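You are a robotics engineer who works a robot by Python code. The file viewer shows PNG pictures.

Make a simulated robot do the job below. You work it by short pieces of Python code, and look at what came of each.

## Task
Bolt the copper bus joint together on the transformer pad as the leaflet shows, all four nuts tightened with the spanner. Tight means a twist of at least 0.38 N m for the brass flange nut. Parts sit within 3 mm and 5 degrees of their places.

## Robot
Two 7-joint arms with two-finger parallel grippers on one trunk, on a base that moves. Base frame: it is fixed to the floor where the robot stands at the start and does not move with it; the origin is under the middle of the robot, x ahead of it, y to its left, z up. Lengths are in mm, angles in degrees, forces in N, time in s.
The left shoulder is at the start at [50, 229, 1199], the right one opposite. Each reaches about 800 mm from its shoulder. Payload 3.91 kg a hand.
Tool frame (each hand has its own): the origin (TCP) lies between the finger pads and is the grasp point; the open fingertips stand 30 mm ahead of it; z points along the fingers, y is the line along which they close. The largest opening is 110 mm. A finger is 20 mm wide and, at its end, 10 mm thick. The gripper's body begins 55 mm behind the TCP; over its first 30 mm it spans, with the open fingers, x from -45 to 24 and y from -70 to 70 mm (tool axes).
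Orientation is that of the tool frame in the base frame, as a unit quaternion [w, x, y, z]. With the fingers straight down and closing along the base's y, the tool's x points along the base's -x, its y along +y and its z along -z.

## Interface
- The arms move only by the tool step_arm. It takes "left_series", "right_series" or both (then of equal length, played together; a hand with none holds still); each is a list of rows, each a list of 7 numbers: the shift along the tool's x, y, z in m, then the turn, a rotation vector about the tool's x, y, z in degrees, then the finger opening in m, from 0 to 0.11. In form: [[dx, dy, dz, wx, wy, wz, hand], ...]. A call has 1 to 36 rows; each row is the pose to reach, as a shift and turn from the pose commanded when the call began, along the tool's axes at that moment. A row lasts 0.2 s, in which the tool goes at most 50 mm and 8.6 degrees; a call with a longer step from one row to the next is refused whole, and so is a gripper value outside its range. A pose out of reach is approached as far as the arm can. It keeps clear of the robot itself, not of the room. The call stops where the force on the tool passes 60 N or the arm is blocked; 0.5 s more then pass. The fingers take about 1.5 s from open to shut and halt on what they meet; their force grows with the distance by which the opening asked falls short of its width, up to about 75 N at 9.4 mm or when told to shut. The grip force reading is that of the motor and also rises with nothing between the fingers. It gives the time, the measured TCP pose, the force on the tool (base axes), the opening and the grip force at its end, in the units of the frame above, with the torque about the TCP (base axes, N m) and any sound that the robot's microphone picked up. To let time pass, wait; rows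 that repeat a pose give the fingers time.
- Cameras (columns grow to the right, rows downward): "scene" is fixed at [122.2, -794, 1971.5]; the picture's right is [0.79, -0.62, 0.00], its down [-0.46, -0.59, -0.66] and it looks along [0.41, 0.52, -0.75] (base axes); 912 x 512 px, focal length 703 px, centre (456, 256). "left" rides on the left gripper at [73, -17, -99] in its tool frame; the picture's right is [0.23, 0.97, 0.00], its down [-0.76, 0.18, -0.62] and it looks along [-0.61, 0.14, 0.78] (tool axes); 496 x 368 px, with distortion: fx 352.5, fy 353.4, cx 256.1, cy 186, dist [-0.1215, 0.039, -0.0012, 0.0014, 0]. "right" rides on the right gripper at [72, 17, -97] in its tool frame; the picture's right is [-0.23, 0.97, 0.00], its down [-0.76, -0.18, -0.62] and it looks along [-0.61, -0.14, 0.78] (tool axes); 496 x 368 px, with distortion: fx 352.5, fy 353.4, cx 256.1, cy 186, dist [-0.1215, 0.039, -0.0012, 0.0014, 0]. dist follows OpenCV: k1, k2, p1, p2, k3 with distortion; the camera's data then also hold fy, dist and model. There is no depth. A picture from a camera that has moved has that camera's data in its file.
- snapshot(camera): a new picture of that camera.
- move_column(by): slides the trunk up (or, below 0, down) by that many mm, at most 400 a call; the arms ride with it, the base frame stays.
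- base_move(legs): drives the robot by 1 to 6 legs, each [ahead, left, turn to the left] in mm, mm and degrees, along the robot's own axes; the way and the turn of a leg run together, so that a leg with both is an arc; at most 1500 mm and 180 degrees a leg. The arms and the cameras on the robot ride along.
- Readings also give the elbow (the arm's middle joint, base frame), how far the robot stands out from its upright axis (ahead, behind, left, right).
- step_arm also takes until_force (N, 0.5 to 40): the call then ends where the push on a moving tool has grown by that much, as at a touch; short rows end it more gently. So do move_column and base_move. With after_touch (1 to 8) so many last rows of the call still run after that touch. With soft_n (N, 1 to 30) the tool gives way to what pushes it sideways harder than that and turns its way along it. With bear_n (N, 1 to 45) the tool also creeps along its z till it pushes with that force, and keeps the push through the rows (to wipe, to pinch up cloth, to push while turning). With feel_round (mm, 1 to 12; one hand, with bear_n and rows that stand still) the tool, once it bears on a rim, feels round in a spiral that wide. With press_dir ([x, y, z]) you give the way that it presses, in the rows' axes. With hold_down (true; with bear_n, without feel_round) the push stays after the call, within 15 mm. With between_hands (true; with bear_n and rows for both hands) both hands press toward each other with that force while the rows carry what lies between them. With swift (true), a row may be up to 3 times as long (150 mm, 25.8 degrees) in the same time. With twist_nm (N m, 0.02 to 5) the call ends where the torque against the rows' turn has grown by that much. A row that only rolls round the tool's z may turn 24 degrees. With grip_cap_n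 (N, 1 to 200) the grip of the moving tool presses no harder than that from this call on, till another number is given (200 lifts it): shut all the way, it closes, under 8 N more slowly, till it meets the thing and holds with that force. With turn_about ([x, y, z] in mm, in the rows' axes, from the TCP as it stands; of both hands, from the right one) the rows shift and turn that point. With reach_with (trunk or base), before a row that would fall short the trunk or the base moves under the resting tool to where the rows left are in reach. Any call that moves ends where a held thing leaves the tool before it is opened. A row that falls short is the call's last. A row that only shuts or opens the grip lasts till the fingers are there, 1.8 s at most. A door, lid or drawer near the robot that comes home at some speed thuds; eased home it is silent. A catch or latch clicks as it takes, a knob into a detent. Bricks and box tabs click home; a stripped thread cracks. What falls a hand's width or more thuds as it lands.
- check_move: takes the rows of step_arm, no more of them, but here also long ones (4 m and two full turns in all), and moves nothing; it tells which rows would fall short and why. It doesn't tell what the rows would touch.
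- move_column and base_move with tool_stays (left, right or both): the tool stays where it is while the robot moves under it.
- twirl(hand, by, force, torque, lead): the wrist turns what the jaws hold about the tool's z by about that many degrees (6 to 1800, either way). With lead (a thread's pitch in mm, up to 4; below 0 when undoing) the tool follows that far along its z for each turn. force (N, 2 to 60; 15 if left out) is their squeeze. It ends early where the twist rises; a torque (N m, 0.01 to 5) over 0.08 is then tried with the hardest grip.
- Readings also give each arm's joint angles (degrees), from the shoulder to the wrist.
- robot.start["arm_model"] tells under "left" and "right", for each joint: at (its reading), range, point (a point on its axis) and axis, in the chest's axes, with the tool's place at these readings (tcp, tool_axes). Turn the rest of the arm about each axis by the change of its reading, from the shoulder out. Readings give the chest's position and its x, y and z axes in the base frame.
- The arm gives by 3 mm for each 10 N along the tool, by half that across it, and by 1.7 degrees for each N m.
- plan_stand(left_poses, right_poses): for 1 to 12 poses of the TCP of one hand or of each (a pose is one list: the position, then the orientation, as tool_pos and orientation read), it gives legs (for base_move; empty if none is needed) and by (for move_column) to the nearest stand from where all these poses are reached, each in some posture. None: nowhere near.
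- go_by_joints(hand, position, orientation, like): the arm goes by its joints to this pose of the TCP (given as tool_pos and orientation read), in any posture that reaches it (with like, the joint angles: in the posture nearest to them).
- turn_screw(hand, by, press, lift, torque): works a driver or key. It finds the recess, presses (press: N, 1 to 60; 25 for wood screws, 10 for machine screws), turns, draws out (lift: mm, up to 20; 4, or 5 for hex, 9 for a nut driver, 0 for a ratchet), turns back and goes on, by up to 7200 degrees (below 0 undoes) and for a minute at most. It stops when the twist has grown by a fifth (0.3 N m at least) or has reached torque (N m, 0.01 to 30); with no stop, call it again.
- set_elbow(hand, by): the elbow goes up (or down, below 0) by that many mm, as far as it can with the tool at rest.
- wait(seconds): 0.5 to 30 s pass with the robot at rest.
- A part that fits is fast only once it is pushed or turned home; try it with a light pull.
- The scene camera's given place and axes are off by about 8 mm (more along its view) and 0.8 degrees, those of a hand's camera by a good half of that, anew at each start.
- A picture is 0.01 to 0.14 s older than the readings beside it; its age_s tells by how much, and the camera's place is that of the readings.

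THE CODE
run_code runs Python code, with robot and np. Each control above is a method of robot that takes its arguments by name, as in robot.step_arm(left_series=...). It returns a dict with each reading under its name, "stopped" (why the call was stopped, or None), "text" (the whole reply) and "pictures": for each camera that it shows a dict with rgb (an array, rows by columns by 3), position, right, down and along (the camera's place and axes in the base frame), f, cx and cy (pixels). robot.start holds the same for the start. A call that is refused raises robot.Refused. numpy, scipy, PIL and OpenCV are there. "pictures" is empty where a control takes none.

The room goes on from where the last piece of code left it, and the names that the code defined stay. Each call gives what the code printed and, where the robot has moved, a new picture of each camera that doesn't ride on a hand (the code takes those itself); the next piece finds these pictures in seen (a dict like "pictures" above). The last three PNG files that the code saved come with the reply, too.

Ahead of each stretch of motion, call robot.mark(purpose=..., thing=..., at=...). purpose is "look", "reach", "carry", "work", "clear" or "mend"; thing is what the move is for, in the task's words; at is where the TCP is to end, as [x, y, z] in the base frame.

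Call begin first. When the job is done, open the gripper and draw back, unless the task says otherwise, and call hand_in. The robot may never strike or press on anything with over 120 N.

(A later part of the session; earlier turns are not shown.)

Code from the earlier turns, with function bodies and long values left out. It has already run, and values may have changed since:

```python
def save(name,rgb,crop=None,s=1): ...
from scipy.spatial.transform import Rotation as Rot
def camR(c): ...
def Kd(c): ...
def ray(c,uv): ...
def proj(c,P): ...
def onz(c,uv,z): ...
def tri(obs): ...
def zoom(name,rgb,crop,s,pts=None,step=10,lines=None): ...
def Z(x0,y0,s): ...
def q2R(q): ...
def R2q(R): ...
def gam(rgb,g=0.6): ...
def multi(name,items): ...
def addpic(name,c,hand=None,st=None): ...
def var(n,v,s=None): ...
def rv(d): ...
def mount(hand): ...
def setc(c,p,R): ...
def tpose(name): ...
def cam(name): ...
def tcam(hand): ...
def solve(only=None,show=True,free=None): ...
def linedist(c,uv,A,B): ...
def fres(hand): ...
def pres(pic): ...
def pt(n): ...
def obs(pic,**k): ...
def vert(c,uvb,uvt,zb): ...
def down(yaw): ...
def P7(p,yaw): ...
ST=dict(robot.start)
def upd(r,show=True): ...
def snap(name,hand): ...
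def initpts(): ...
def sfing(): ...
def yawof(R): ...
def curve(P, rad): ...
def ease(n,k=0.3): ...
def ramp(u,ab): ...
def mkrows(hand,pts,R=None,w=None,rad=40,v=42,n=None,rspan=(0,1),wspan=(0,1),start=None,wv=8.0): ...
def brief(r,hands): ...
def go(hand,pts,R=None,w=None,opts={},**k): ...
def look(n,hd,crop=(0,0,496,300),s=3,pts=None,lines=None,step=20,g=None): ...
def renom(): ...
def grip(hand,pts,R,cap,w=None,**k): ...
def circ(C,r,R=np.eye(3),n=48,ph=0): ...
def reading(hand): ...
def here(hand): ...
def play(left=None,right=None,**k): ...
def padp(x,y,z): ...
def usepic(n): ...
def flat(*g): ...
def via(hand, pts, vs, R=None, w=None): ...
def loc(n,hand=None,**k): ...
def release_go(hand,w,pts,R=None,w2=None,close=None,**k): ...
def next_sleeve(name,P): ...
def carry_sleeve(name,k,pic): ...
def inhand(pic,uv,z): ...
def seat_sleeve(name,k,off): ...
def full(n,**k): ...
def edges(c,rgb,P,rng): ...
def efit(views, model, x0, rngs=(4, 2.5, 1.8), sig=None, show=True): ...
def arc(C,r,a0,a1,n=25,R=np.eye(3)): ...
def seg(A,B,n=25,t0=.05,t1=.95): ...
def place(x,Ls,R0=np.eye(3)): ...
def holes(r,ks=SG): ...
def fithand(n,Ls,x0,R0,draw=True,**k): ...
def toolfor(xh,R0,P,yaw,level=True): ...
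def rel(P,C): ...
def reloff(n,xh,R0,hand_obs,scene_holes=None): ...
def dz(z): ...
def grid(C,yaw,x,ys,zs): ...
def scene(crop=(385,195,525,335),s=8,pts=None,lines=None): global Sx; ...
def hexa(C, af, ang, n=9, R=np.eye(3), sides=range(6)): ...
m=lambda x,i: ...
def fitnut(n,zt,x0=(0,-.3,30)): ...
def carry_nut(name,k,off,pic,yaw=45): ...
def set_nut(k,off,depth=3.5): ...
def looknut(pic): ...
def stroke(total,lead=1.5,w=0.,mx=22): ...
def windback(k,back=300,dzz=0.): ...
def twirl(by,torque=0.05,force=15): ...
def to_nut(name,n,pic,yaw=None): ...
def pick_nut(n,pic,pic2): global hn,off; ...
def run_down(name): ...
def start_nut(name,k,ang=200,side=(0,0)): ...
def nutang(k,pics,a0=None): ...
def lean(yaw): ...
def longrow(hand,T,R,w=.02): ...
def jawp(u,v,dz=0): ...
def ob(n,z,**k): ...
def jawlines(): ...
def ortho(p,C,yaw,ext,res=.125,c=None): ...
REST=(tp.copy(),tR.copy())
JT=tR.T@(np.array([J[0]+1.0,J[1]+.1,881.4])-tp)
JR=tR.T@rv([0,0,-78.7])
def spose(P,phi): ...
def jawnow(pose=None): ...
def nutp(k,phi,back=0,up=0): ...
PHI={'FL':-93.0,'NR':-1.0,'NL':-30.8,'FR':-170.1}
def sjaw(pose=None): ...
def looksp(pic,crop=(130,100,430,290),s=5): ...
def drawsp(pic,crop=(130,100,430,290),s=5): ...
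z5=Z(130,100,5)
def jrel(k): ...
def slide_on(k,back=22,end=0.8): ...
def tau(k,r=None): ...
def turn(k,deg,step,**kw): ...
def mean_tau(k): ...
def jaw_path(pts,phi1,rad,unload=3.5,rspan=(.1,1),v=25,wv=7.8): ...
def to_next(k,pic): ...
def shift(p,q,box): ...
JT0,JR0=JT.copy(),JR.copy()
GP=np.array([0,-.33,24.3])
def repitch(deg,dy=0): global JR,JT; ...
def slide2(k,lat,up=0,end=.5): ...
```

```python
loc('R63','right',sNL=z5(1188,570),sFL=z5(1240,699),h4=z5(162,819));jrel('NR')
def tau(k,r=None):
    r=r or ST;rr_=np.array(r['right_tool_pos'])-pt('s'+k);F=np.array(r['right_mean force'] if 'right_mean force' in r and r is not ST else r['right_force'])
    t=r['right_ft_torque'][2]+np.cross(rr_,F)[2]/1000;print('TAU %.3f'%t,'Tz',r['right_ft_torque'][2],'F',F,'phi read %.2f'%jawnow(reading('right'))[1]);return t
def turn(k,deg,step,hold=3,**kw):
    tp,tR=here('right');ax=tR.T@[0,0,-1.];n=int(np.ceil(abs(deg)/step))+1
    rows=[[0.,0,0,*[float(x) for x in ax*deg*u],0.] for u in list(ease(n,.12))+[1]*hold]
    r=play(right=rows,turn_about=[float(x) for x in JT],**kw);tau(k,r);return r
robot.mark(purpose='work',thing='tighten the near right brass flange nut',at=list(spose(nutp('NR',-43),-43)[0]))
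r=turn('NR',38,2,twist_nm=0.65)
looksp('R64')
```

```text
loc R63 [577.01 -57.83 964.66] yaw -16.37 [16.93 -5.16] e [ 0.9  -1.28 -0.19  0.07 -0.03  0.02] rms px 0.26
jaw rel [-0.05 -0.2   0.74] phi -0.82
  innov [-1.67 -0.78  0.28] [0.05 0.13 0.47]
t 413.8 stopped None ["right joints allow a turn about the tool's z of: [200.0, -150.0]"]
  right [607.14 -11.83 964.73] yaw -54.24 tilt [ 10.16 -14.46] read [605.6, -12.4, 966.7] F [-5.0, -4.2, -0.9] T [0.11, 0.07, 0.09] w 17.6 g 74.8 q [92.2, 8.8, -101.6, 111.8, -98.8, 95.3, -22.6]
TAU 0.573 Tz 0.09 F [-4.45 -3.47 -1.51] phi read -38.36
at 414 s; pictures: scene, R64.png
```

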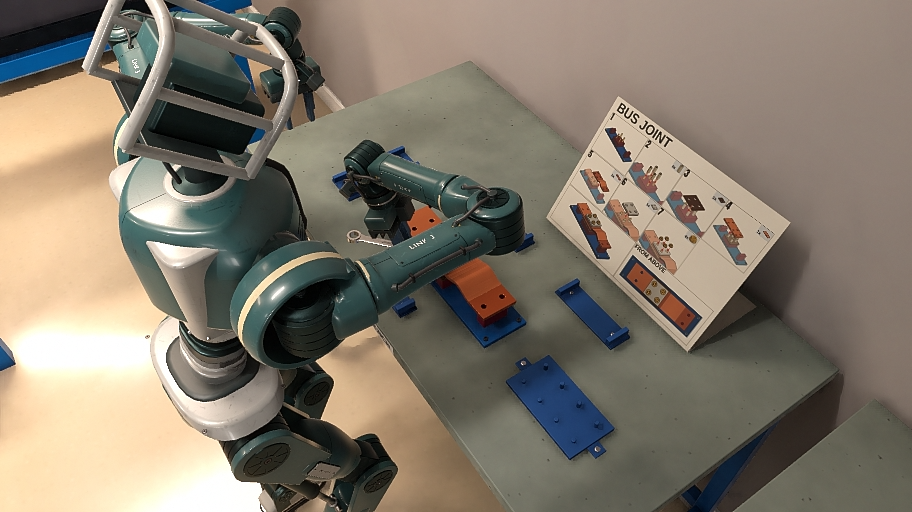

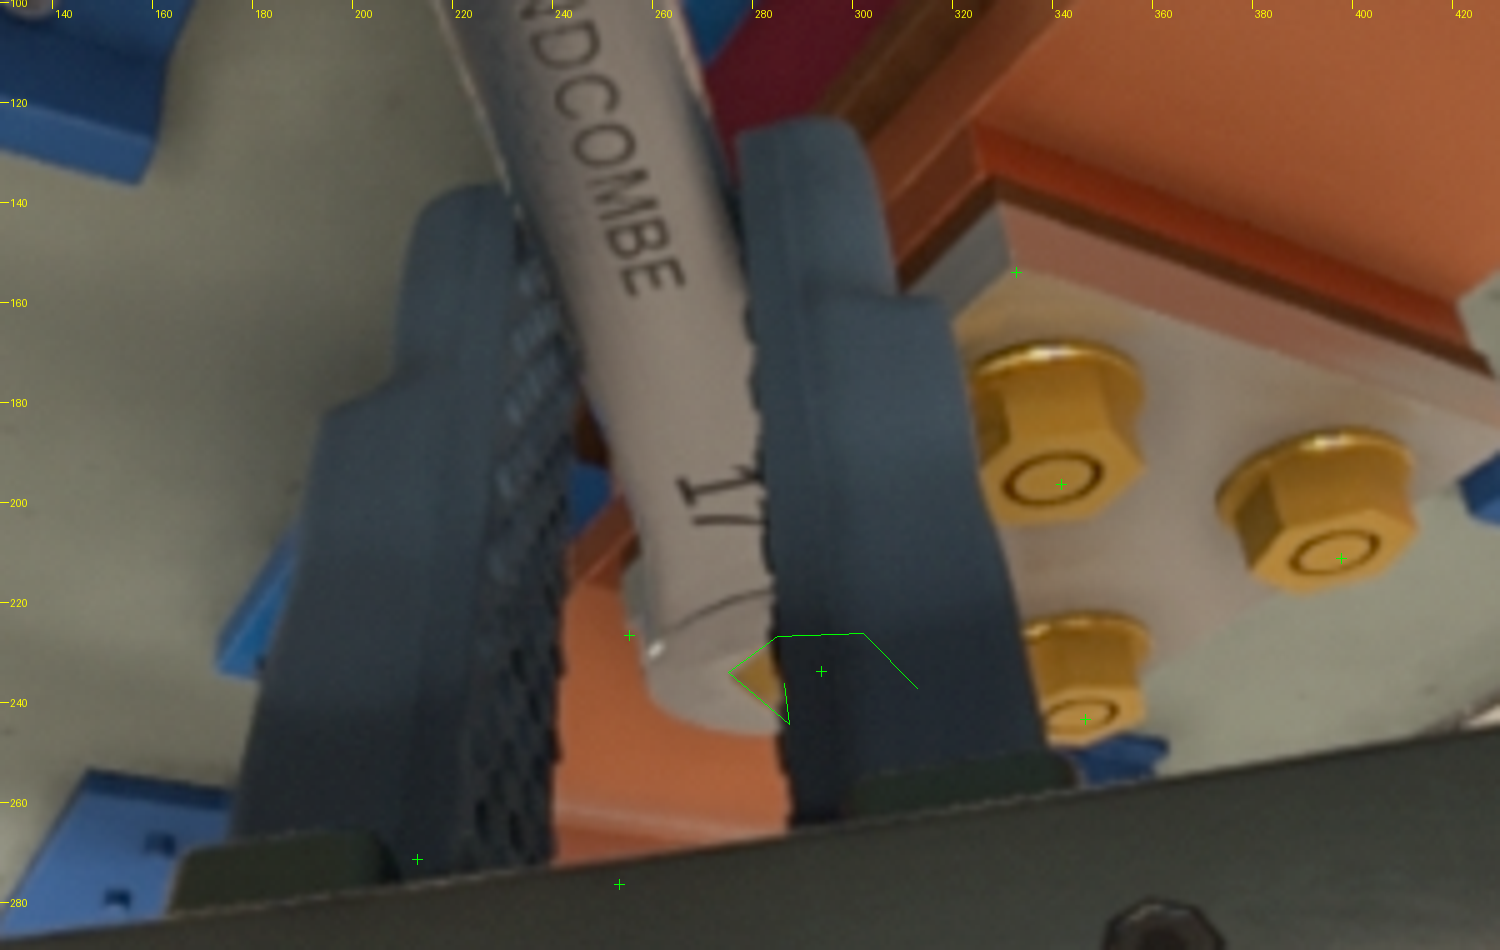

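```python
loc('R64',sNL=z5(1053,481),sFL=z5(1334,554),sFR=z5(1079,716));print(jawnow(tpose('R64')),jawnow(),shift('R55','R64',(265,193,279,207)))
nutang('FL',['R64'],15);nutang('NL',['R64'],0)
to_next('NL','R65')
```

```text
loc R64 [606.73 -12.12 964.56] yaw -53.86 [ 10.22 -14.34] e [ 0.69  0.3   0.5   0.   -0.03  0.  ] rms px 0.06
(array([659.09, -79.09, 940.39]), np.float64(-38.323205867588385)) (array([659.07, -79.17, 940.66]), np.float64(-38.70724280237413)) [ 0.04 -0.44  0.96]
FL ['R64'] 17.322382922478624 [-0.21  0.13]
NL ['R64'] 59.10952860835186 [-0.09  0.08]
9 every row is in reach
  innov [0.45 0.85 1.34] [-0.32  0.04 -0.09]
t 416.1 stopped None ["right joints allow a turn about the tool's z of: [200.0, -140.0]"]
  right [583.49  37.84 980.76] yaw -46.36 tilt [ 11.88 -12.75] read [583.7, 38.4, 980.6] F [0.6, -0.7, -0.9] T [-0.01, -0.02, -0.03] w 17.6 g 75.1 q [93.1, -0.4, -99.1, 108.4, -96.9, 96.7, -24.7]
at 416 s; pictures: scene, R65.png
```

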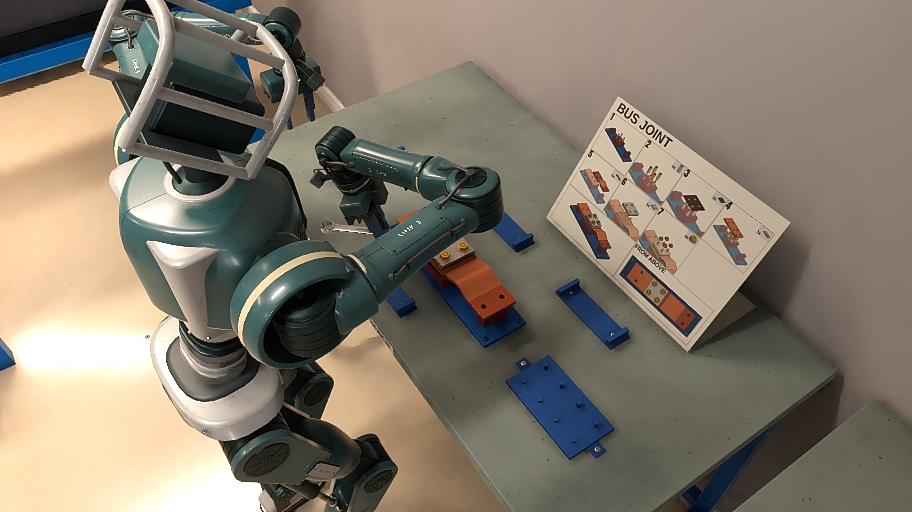

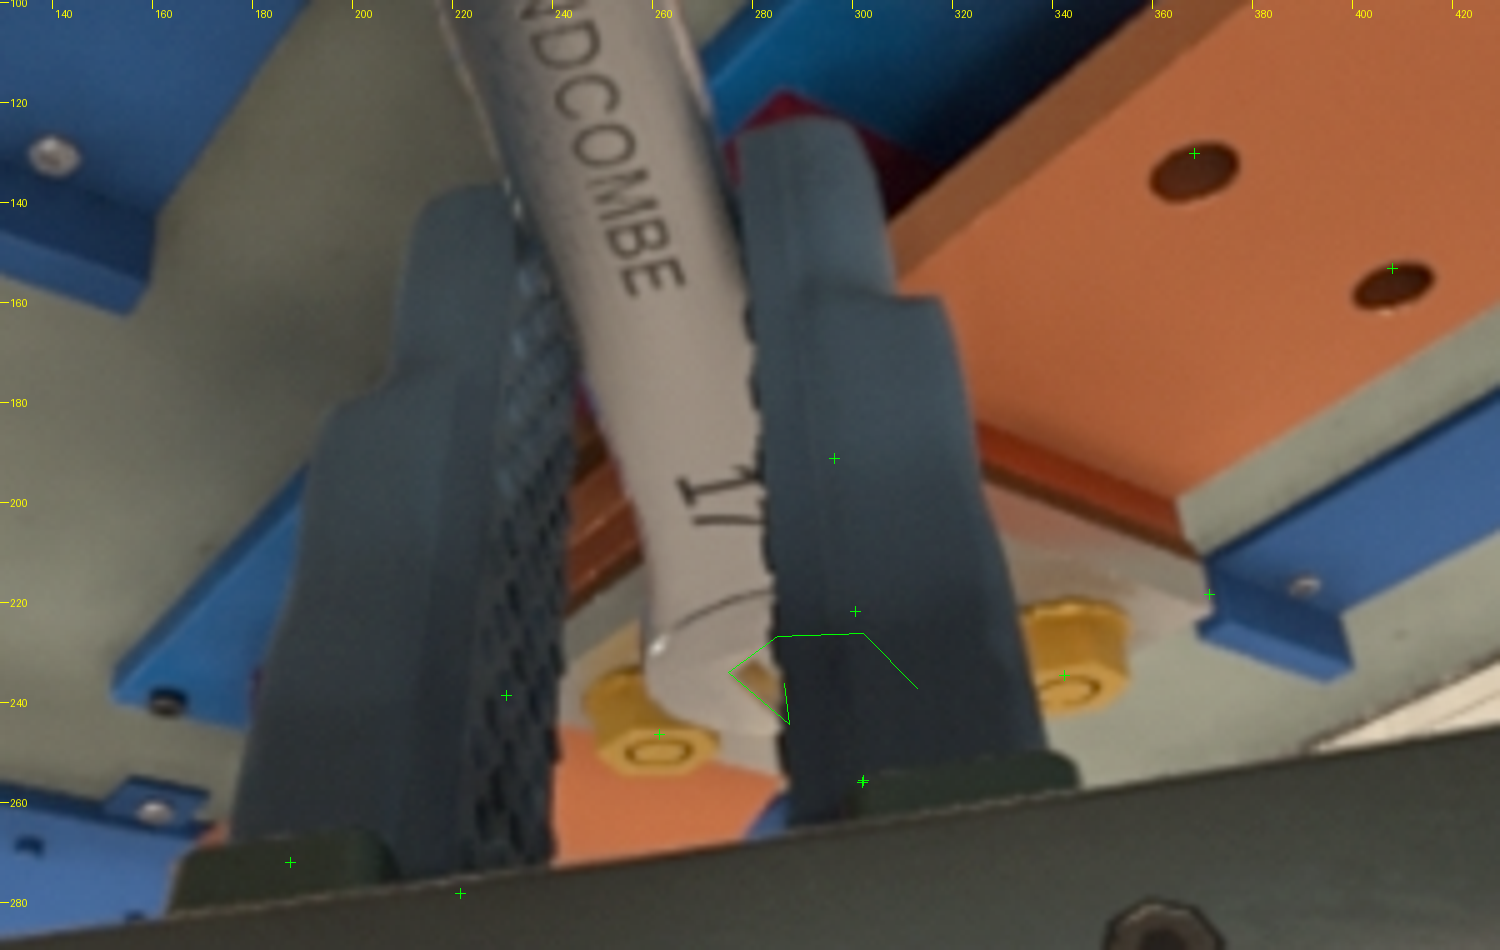

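```python
loc('R65','right',h2=z5(1194,174),h1=z5(1393,287),sNR=z5(659,752),sFL=z5(1066,690),scr1=z5(167,704));jrel('NL');print(shift('R55','R65',(265,193,279,207)))
def slide_on(k,back=22.5,end=0.6,lat=-.45):
    ph=PHI[k];l=rv([0,0,ph])@[0,lat,0];Ts=[spose(nutp(k,ph,b,u)+l,ph)[0] for b,u in ((back,2),(back-2.5,0),(15,0),(end,0))];R=spose([0,0,0],ph)[1]
    robot.mark(purpose='work',thing='spanner on the brass flange nut',at=list(Ts[-1]))
    return play(right=via('right',Ts,[5,3.5,1.6,2.8],R),until_force=5)
slide_on('NL')
looksp('R66')
```

```text
loc R65 [583.45  39.49 980.36] yaw -46.31 [ 11.78 -12.92] e [-0.44  0.97 -1.98  0.07  0.04  0.03] rms px 0.19
jaw rel [-22.89   1.44  16.07] phi -30.84
[ 0.03 -0.44  0.95]
  innov [-0.03 -0.88 -0.01] [ 0.16 -0.15  0.22]
t 419.2 stopped None ["right joints allow a turn about the tool's z of: [200.0, -140.0]"]
  right [601.52  26.06 964.42] yaw -46.32 tilt [ 11.94 -12.62] read [601.3, 25.3, 964.8] F [-0.5, 2.3, -1.9] T [0.07, 0.02, 0.09] w 17.6 g 74.4 q [92.1, 2.6, -101.4, 108.1, -99.8, 94.2, -27.5]
at 419 s; pictures: scene, R66.png
```

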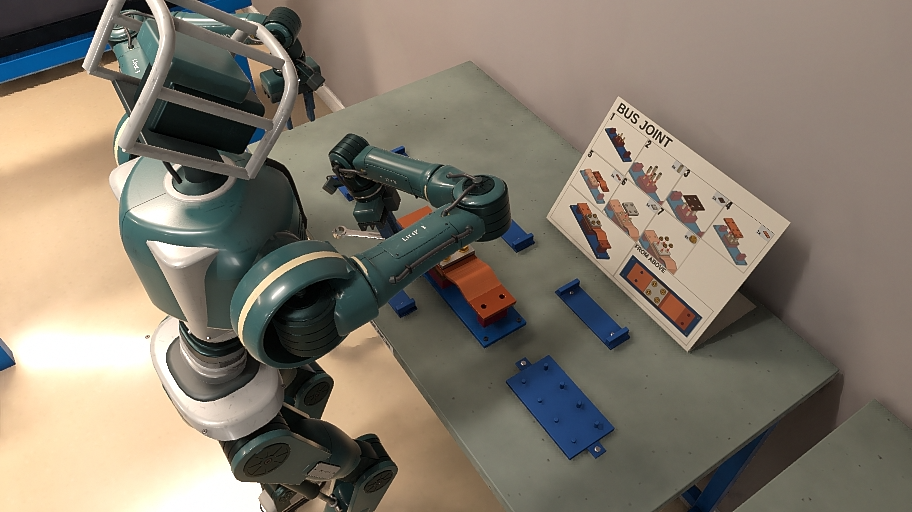

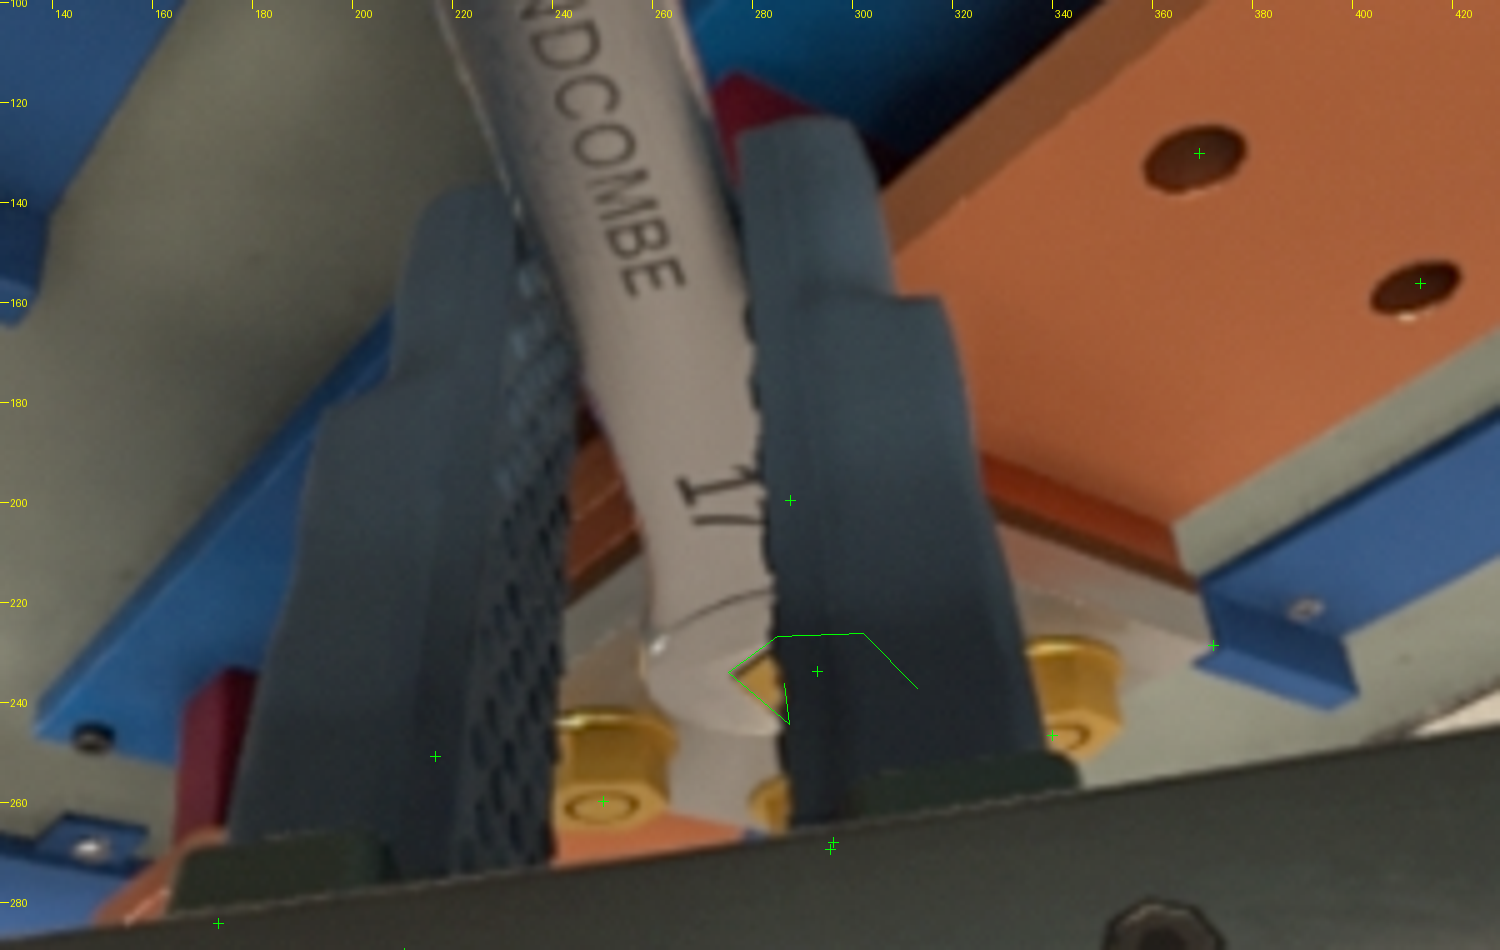

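```python
loc('R66','right',h2=z5(1195,160),h1=z5(1415,289),sNR=z5(601,807),scr1=z5(93,740));jrel('NL')
robot.mark(purpose='work',thing='tighten the near left brass flange nut',at=list(spose(nutp('NL',-73),-73)[0]))
r=turn('NL',42,2,twist_nm=0.65)
looksp('R67')
```

```text
loc R66 [601.65  26.2  963.91] yaw -46.19 [ 12.08 -12.49] e [ 0.05  0.75 -0.31  0.02  0.01 -0.01] rms px 0.09
jaw rel [-0.35 -0.04 -0.51] phi -30.57
  innov [-1.1  -1.22  0.82] [-0.11  0.26 -0.02]
t 424.2 stopped None ["right joints allow a turn about the tool's z of: [180.0, -160.0]"]
  right [656.6   51.48 964.11] yaw -88.17 tilt [  0.56 -17.39] read [655.7, 49.6, 965.3] F [-3.6, 2.1, -0.9] T [-0.01, -0.08, 0.15] w 17.6 g 75.0 q [89.1, -3.9, -98.5, 82.7, -91.2, 99.2, -5.0]
TAU 0.416 Tz 0.15 F [-3.32  1.23 -0.37] phi read -72.59
at 424 s; pictures: scene, R67.png
```

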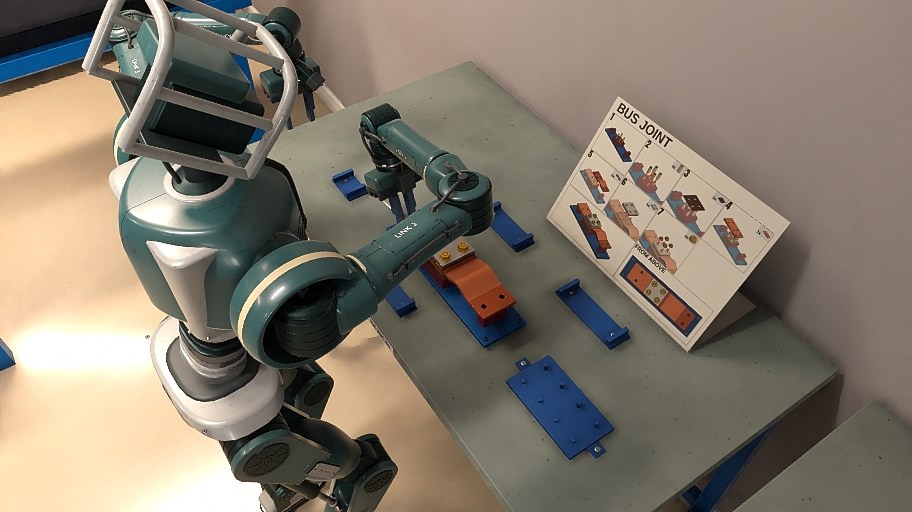

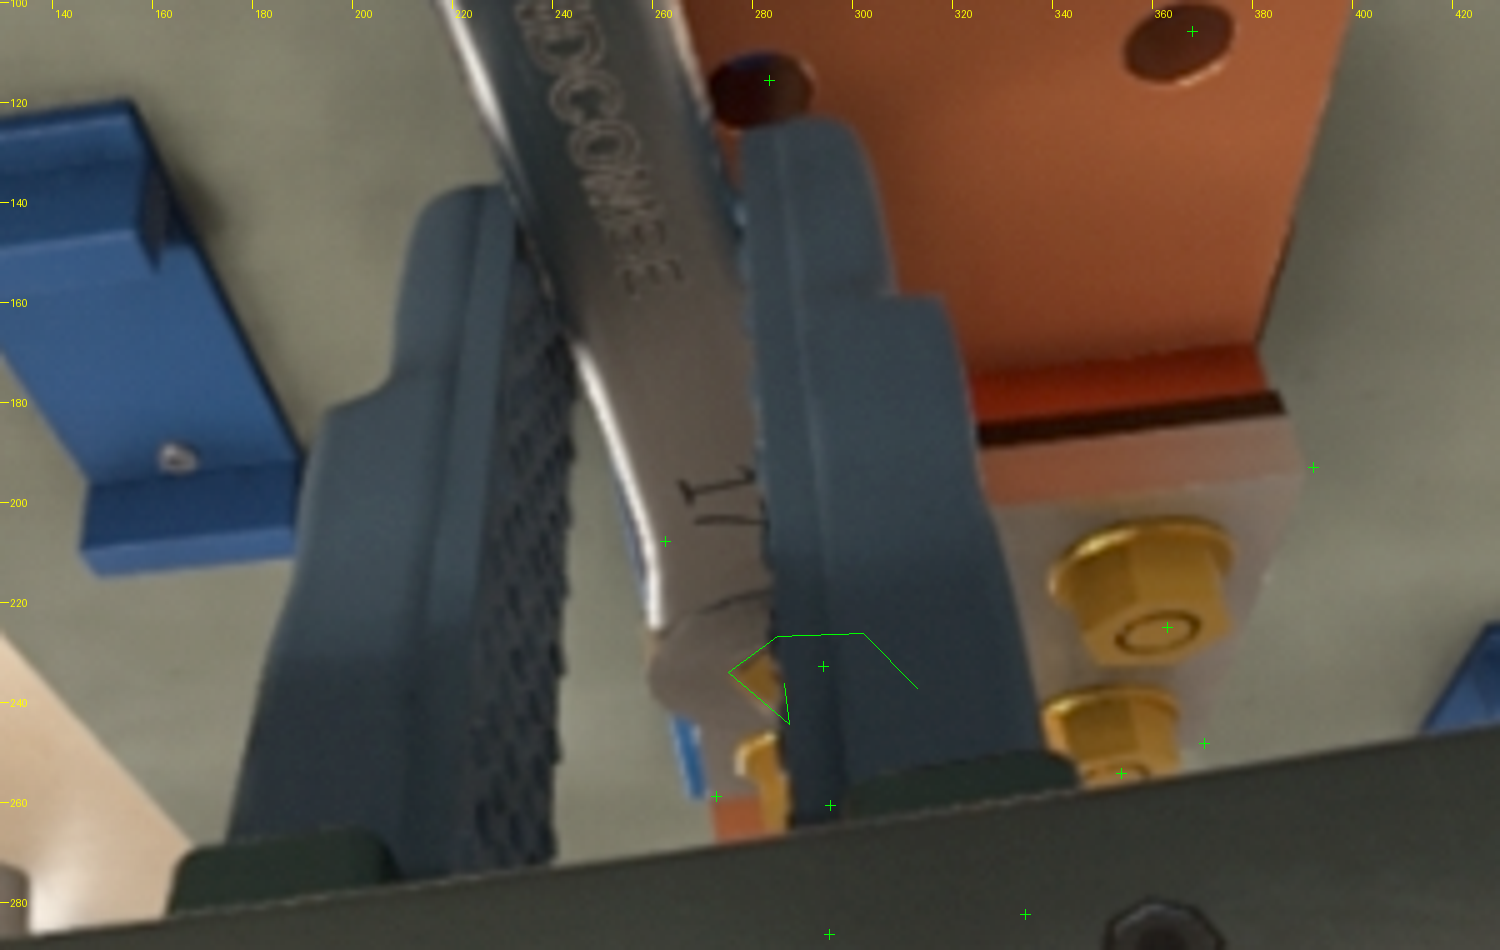

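```python
r=turn('NL',8,1.6,hold=4,twist_nm=0.25)
looksp('R68')
```

```text
innov [-0.63 -0.27  0.39] [-0.24  0.26  0.04]
t 426.3 stopped None ["right joints allow a turn about the tool's z of: [170.0, -170.0]"]
  right [668.29  51.37 964.21] yaw -96.15 tilt [ -1.93 -17.36] read [667.0, 50.9, 964.8] F [-5.7, 0.1, -0.3] T [-0.05, -0.22, 0.18] w 17.6 g 74.8 q [88.6, -4.5, -98.0, 78.1, -89.8, 99.9, -1.1]
TAU 0.619 Tz 0.18 F [-5.23  0.01  0.11] phi read -80.54
at 426 s; pictures: scene, R68.png
```

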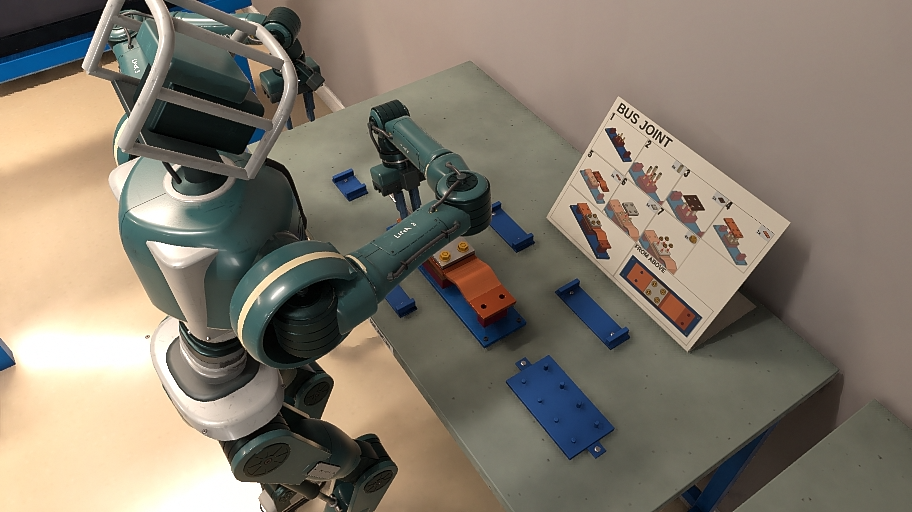

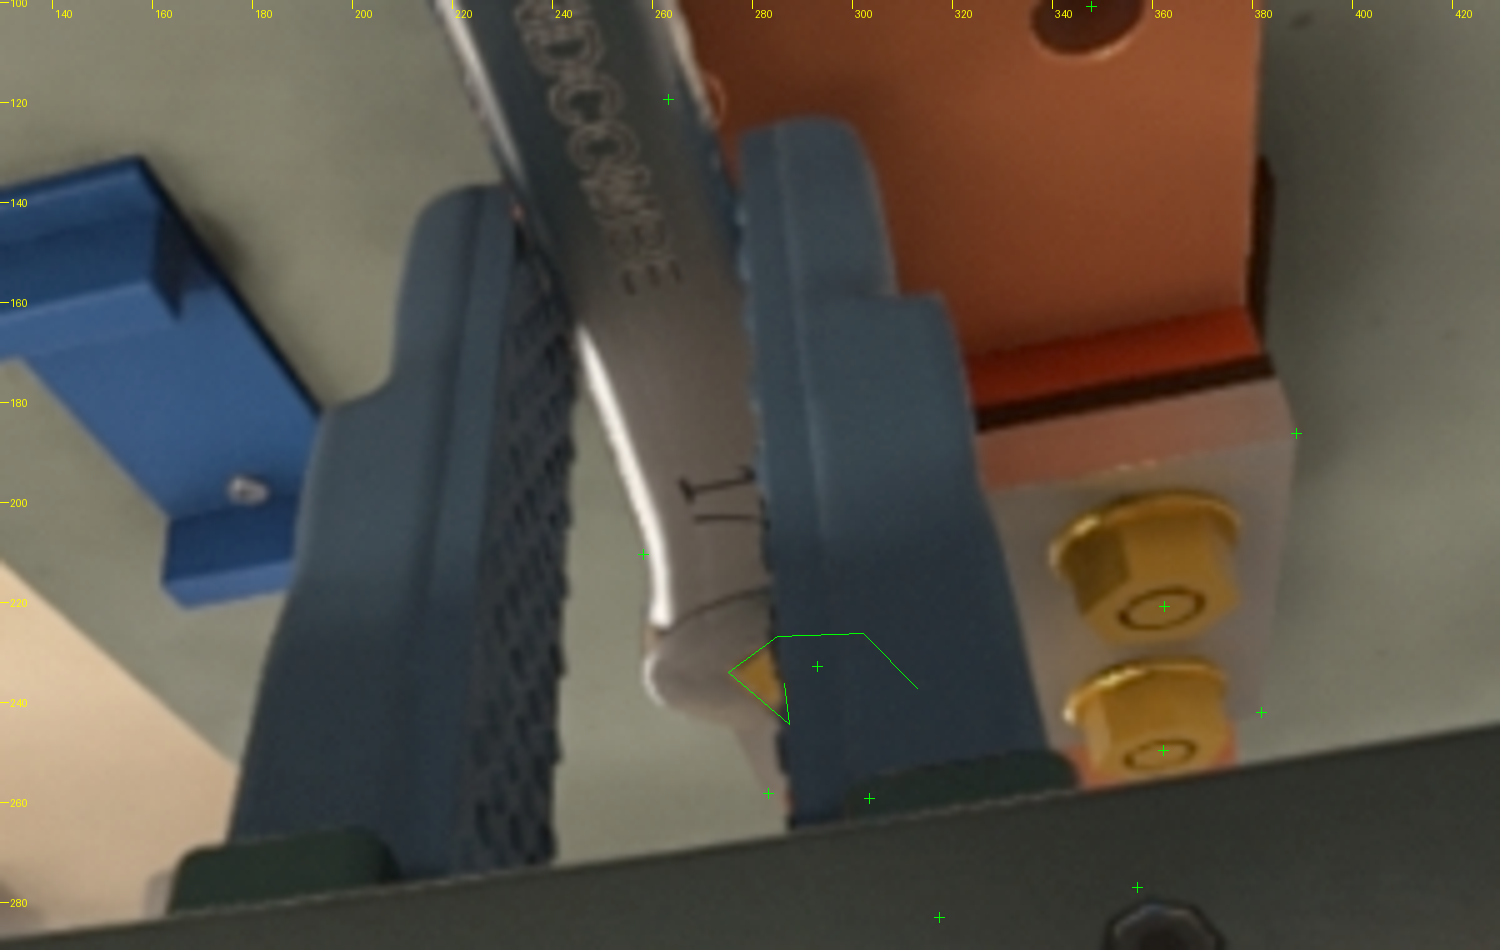

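```python
print(here('right')); print(jawnow()); print(PHI)
for k in ['FL','FR','NL','NR']: print(k, pt('s'+k))
```

```text
(array([668.29,  51.37, 964.21]), array([[ 0.1 ,  0.99, -0.03],
       [ 0.95, -0.11, -0.3 ],
       [-0.3 , -0.  , -0.95]]))
(array([662.1 , -33.35, 939.82]), np.float64(-80.56667922137925))
{'FL': -93.0, 'NR': -1.0, 'NL': -30.8, 'FR': -170.1}
FL [704.74 -36.26 943.16]
FR [701.25 -82.07 943.16]
NL [662.91 -33.08 943.16]
NR [659.42 -78.89 943.16]
at 426 s; pictures: none, as the robot has not moved
```

```python
k='FR'
P0,_=jawnow();P1=nutp(k,PHI[k],22,16);rows=jaw_path([(P0+P1)/2+[0,0,17],P1],PHI[k],30)
p0,R0_=here('right')
def prow(P,ph):
    T,R=spose(P,ph);return [float(x) for x in [*(R0_.T@(T-p0)/1000),*np.degrees(Rot.from_matrix(R0_.T@R).as_rotvec()),0]]
ex=[prow(nutp(k,PHI[k]),PHI[k]-d) for d in (0,15,30,45,55)]
print(len(rows),robot.check_move(right_series=rows+ex)['text'])
for d in (0,25,50): print(spose(nutp(k,PHI[k]),PHI[k]-d)[0])
print(spose(P1,PHI[k])[0], JT)
print(ST['text'])
scene()
```

```text
20 every row is in reach
[785.98 -87.6  964.43]
[ 775.7  -122.89  964.43]
[ 751.48 -150.53  964.43]
[807.65 -83.82 980.43] [-73.42   2.96  49.1 ]
t: 426.3
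left_tool_pos: [590.8, 329.1, 1070.3]
left_orientation: [0.0, -0.679, 0.735, 0.002]
left_force: [0.1, -0.3, 0.6]
left_mean force: [-0.11, -0.34, 0.06]
left_ft_torque: [0.0, 0.03, 0.01]
left_width: 40.2
left_finger_force: 0.1
left_joint angles: [114.4, 80.7, -102.8, 127.6, -80.1, 96.8, -47.7]
left_elbow: [373.4, 533.4, 1224.1]
right_tool_pos: [667.0, 50.9, 964.8]
right_orientation: [0.102, 0.735, 0.66, -0.118]
right_force: [-5.7, 0.1, -0.3]
right_mean force: [-5.23, 0.01, 0.11]
right_ft_torque: [-0.05, -0.22, 0.18]
right_width: 17.6
right_finger_force: 74.8
right_joint angles: [88.6, -4.5, -98.0, 78.1, -89.8, 99.9, -1.1]
right_elbow: [618.9, -185.3, 1188.5]
right joints allow a turn about the tool's z of: [170.0, -170.0]
trunk travel left (down, up): [-418.0, 85.0]
robot x, y, heading: [261.3, 3.7, 0.3]
stands out: [469.0, 295.0, 596.0, 295.0]
chest position: [259.6, -0.0, 1197.9]
chest axes: [[1.0, 0.003, 0.0005], [-0.003, 1.0, 0.0], [-0.0005, 0.0, 1.0]]
at 426 s; pictures: scene, s.png
```

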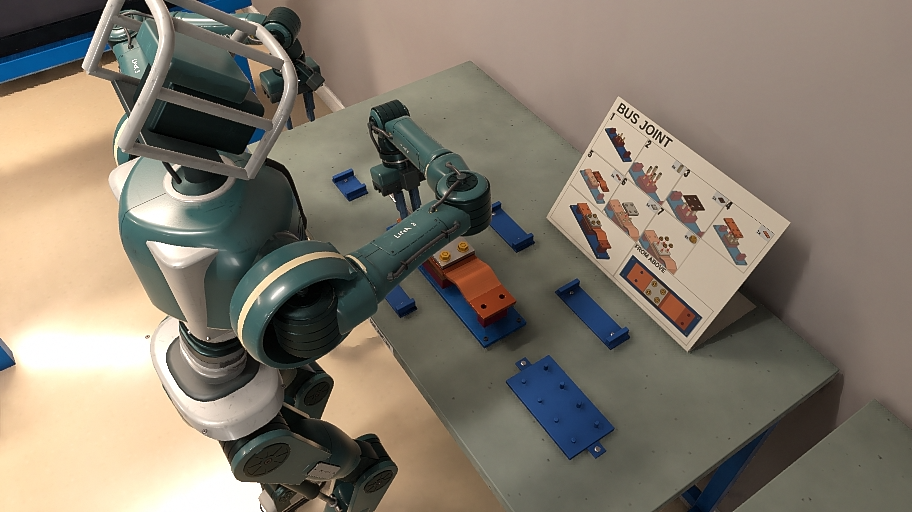

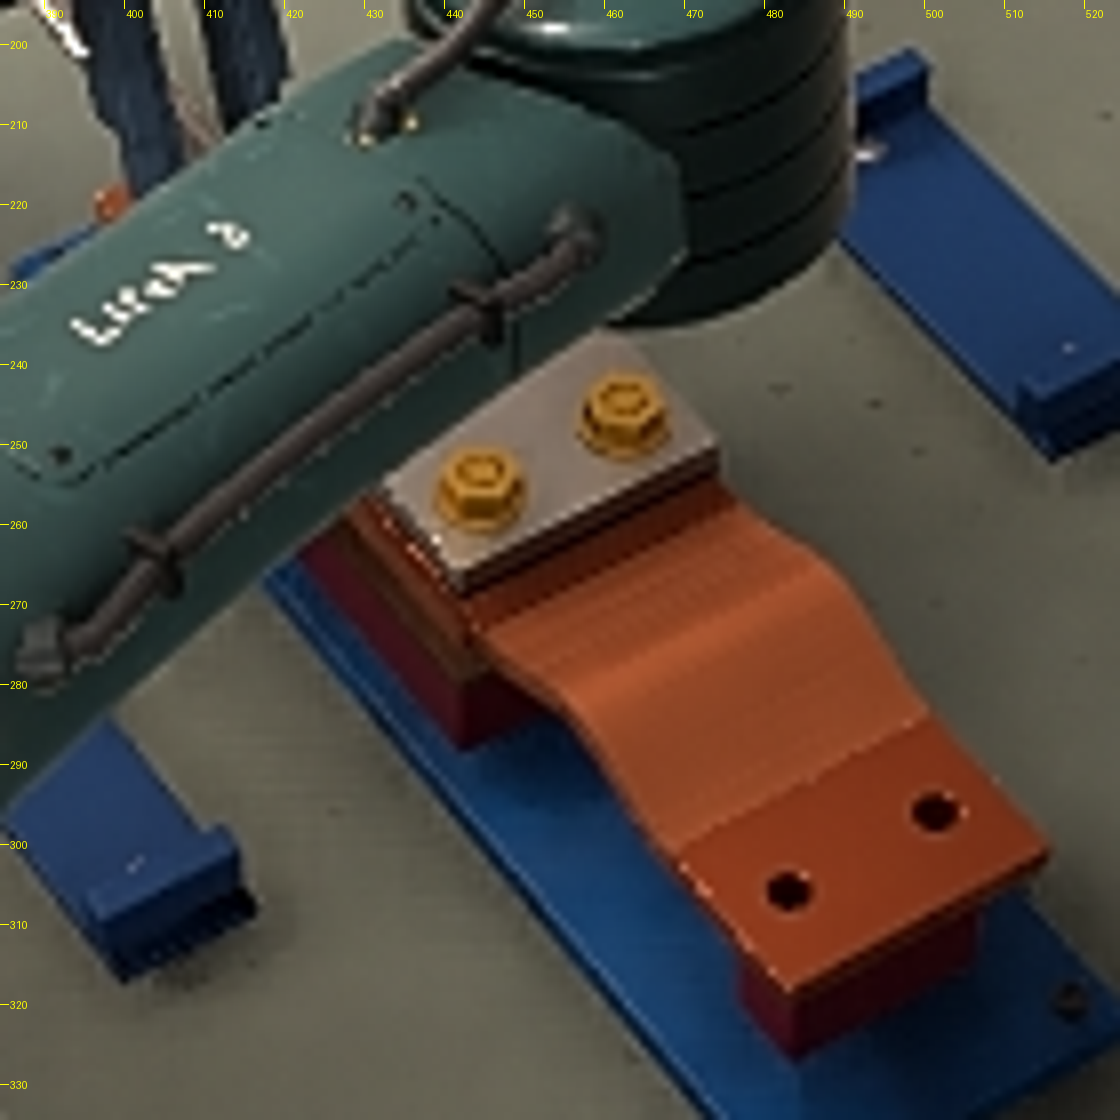

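```python
print(pt('h3'),pt('h4'))
to_next('FR','R69')
print(shift('R55','R69',(265,193,279,207)))
```

```text
[ 649.38 -210.63  920.9 ] [ 691.26 -213.82  920.9 ]
20 every row is in reach
  innov [ 0.45 -1.81  2.03] [ 0.32  0.1  -0.46]
t 430.8 stopped None ["right joints allow a turn about the tool's z of: [130.0, -210.0]"]
  right [807.77 -84.27 980.93] yaw 174.25 tilt [-17.3    1.96] read [806.8, -85.5, 982.0] F [-0.9, 0.3, -1.8] T [-0.01, -0.04, 0.0] w 17.6 g 74.6 q [86.8, 10.5, -91.2, 48.8, -78.3, 98.9, 45.3]
[ 0.13 -0.71  1.35]
at 431 s; pictures: scene, R69.png
```

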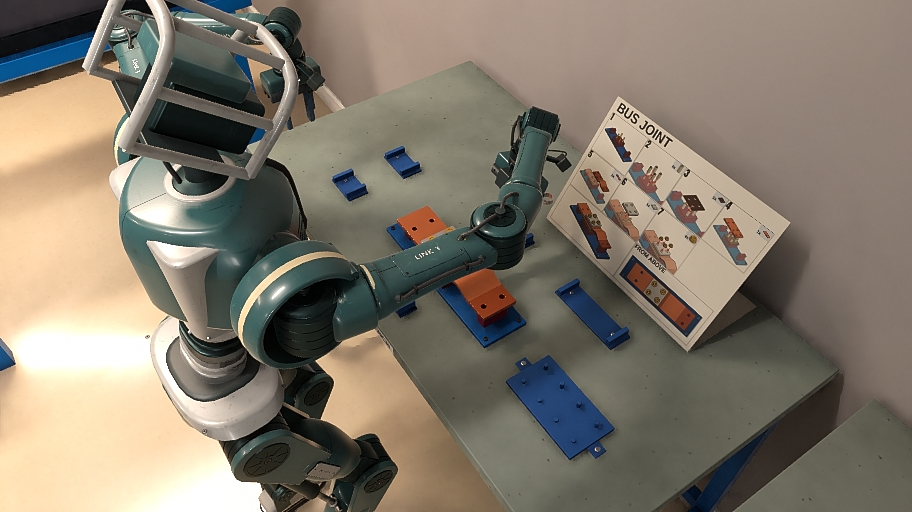

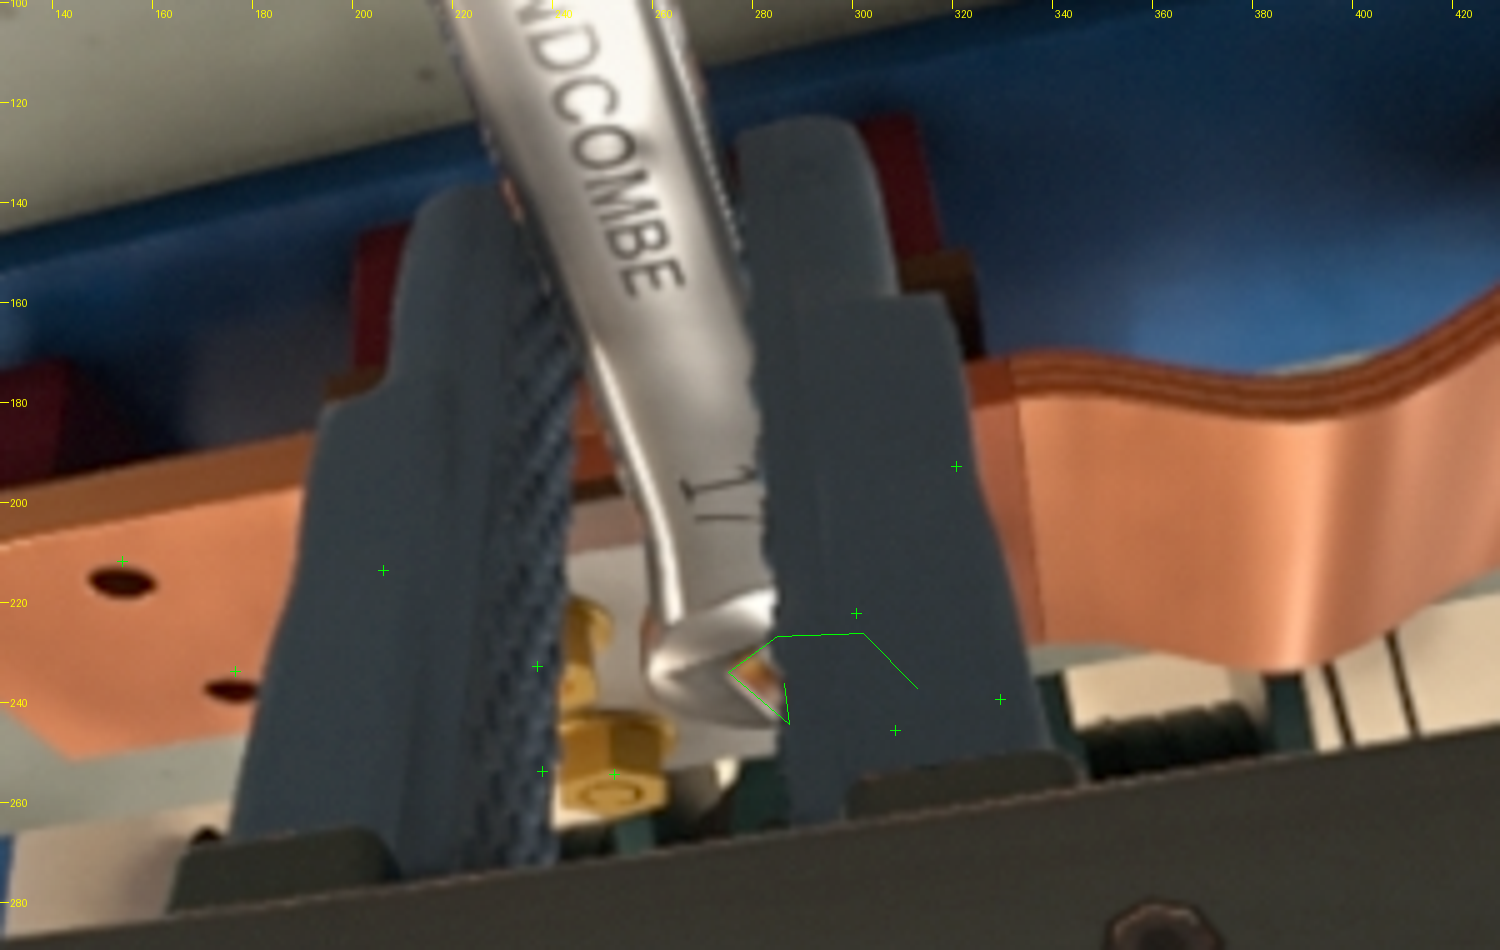

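```python
drawsp('R69',(0,0,496,368),3)
```

```text
at 431 s; pictures: R69.png
```

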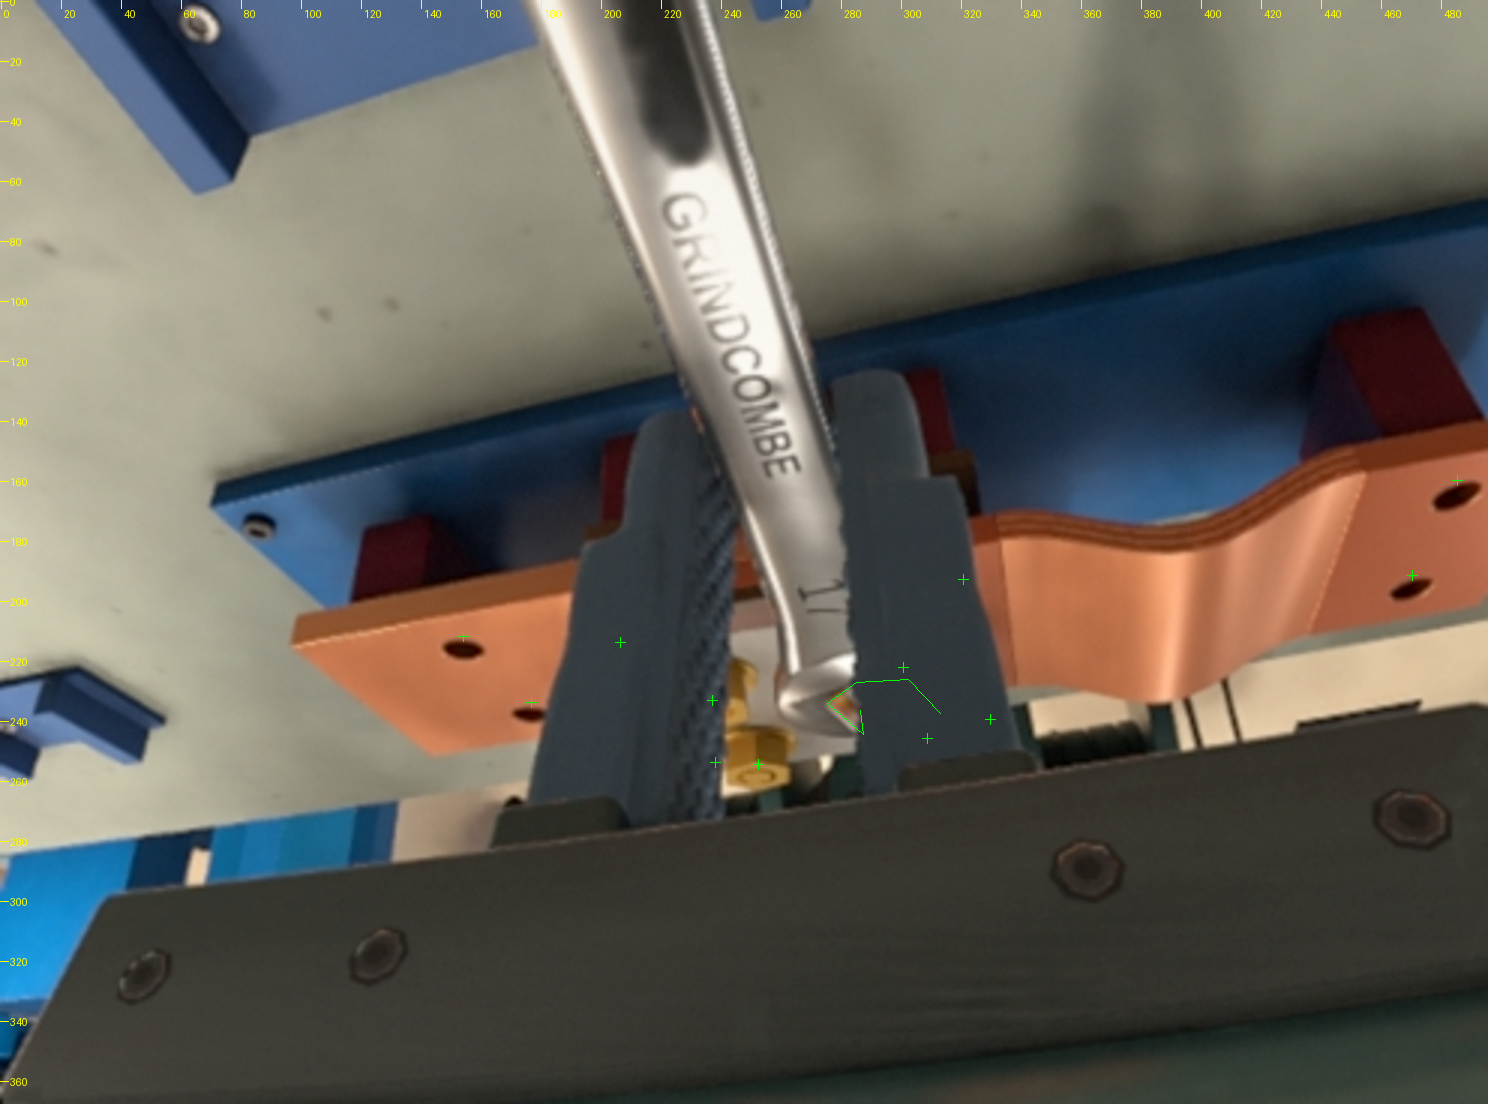

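```python
a3=Z(0,0,3)
print(here('right')[0])
loc('R69','right',h1=z5(122.5,582),h2=z5(232,690),sNL=z5(610,794),h4=a3(1456.5,495),h3=a3(1411.5,589))
print(pres('R69'))
jrel('FR')
drawsp('R69',(0,0,496,368),3)
```

```text
[807.77 -84.27 980.93]
loc R69 [810.1  -86.55 980.27] yaw 174.04 [-17.22   2.29] e [ 1.34 -0.86 -2.41  0.01 -0.15  0.07] rms px 0.23
[[-1.15 -0.47]
 [ 0.55 -0.37]
 [ 0.83  0.41]
 [-0.12 -0.  ]
 [ 0.06 -0.62]]
jaw rel [-24.14   2.21  15.82] phi -170.51
at 431 s; pictures: R69.png
```

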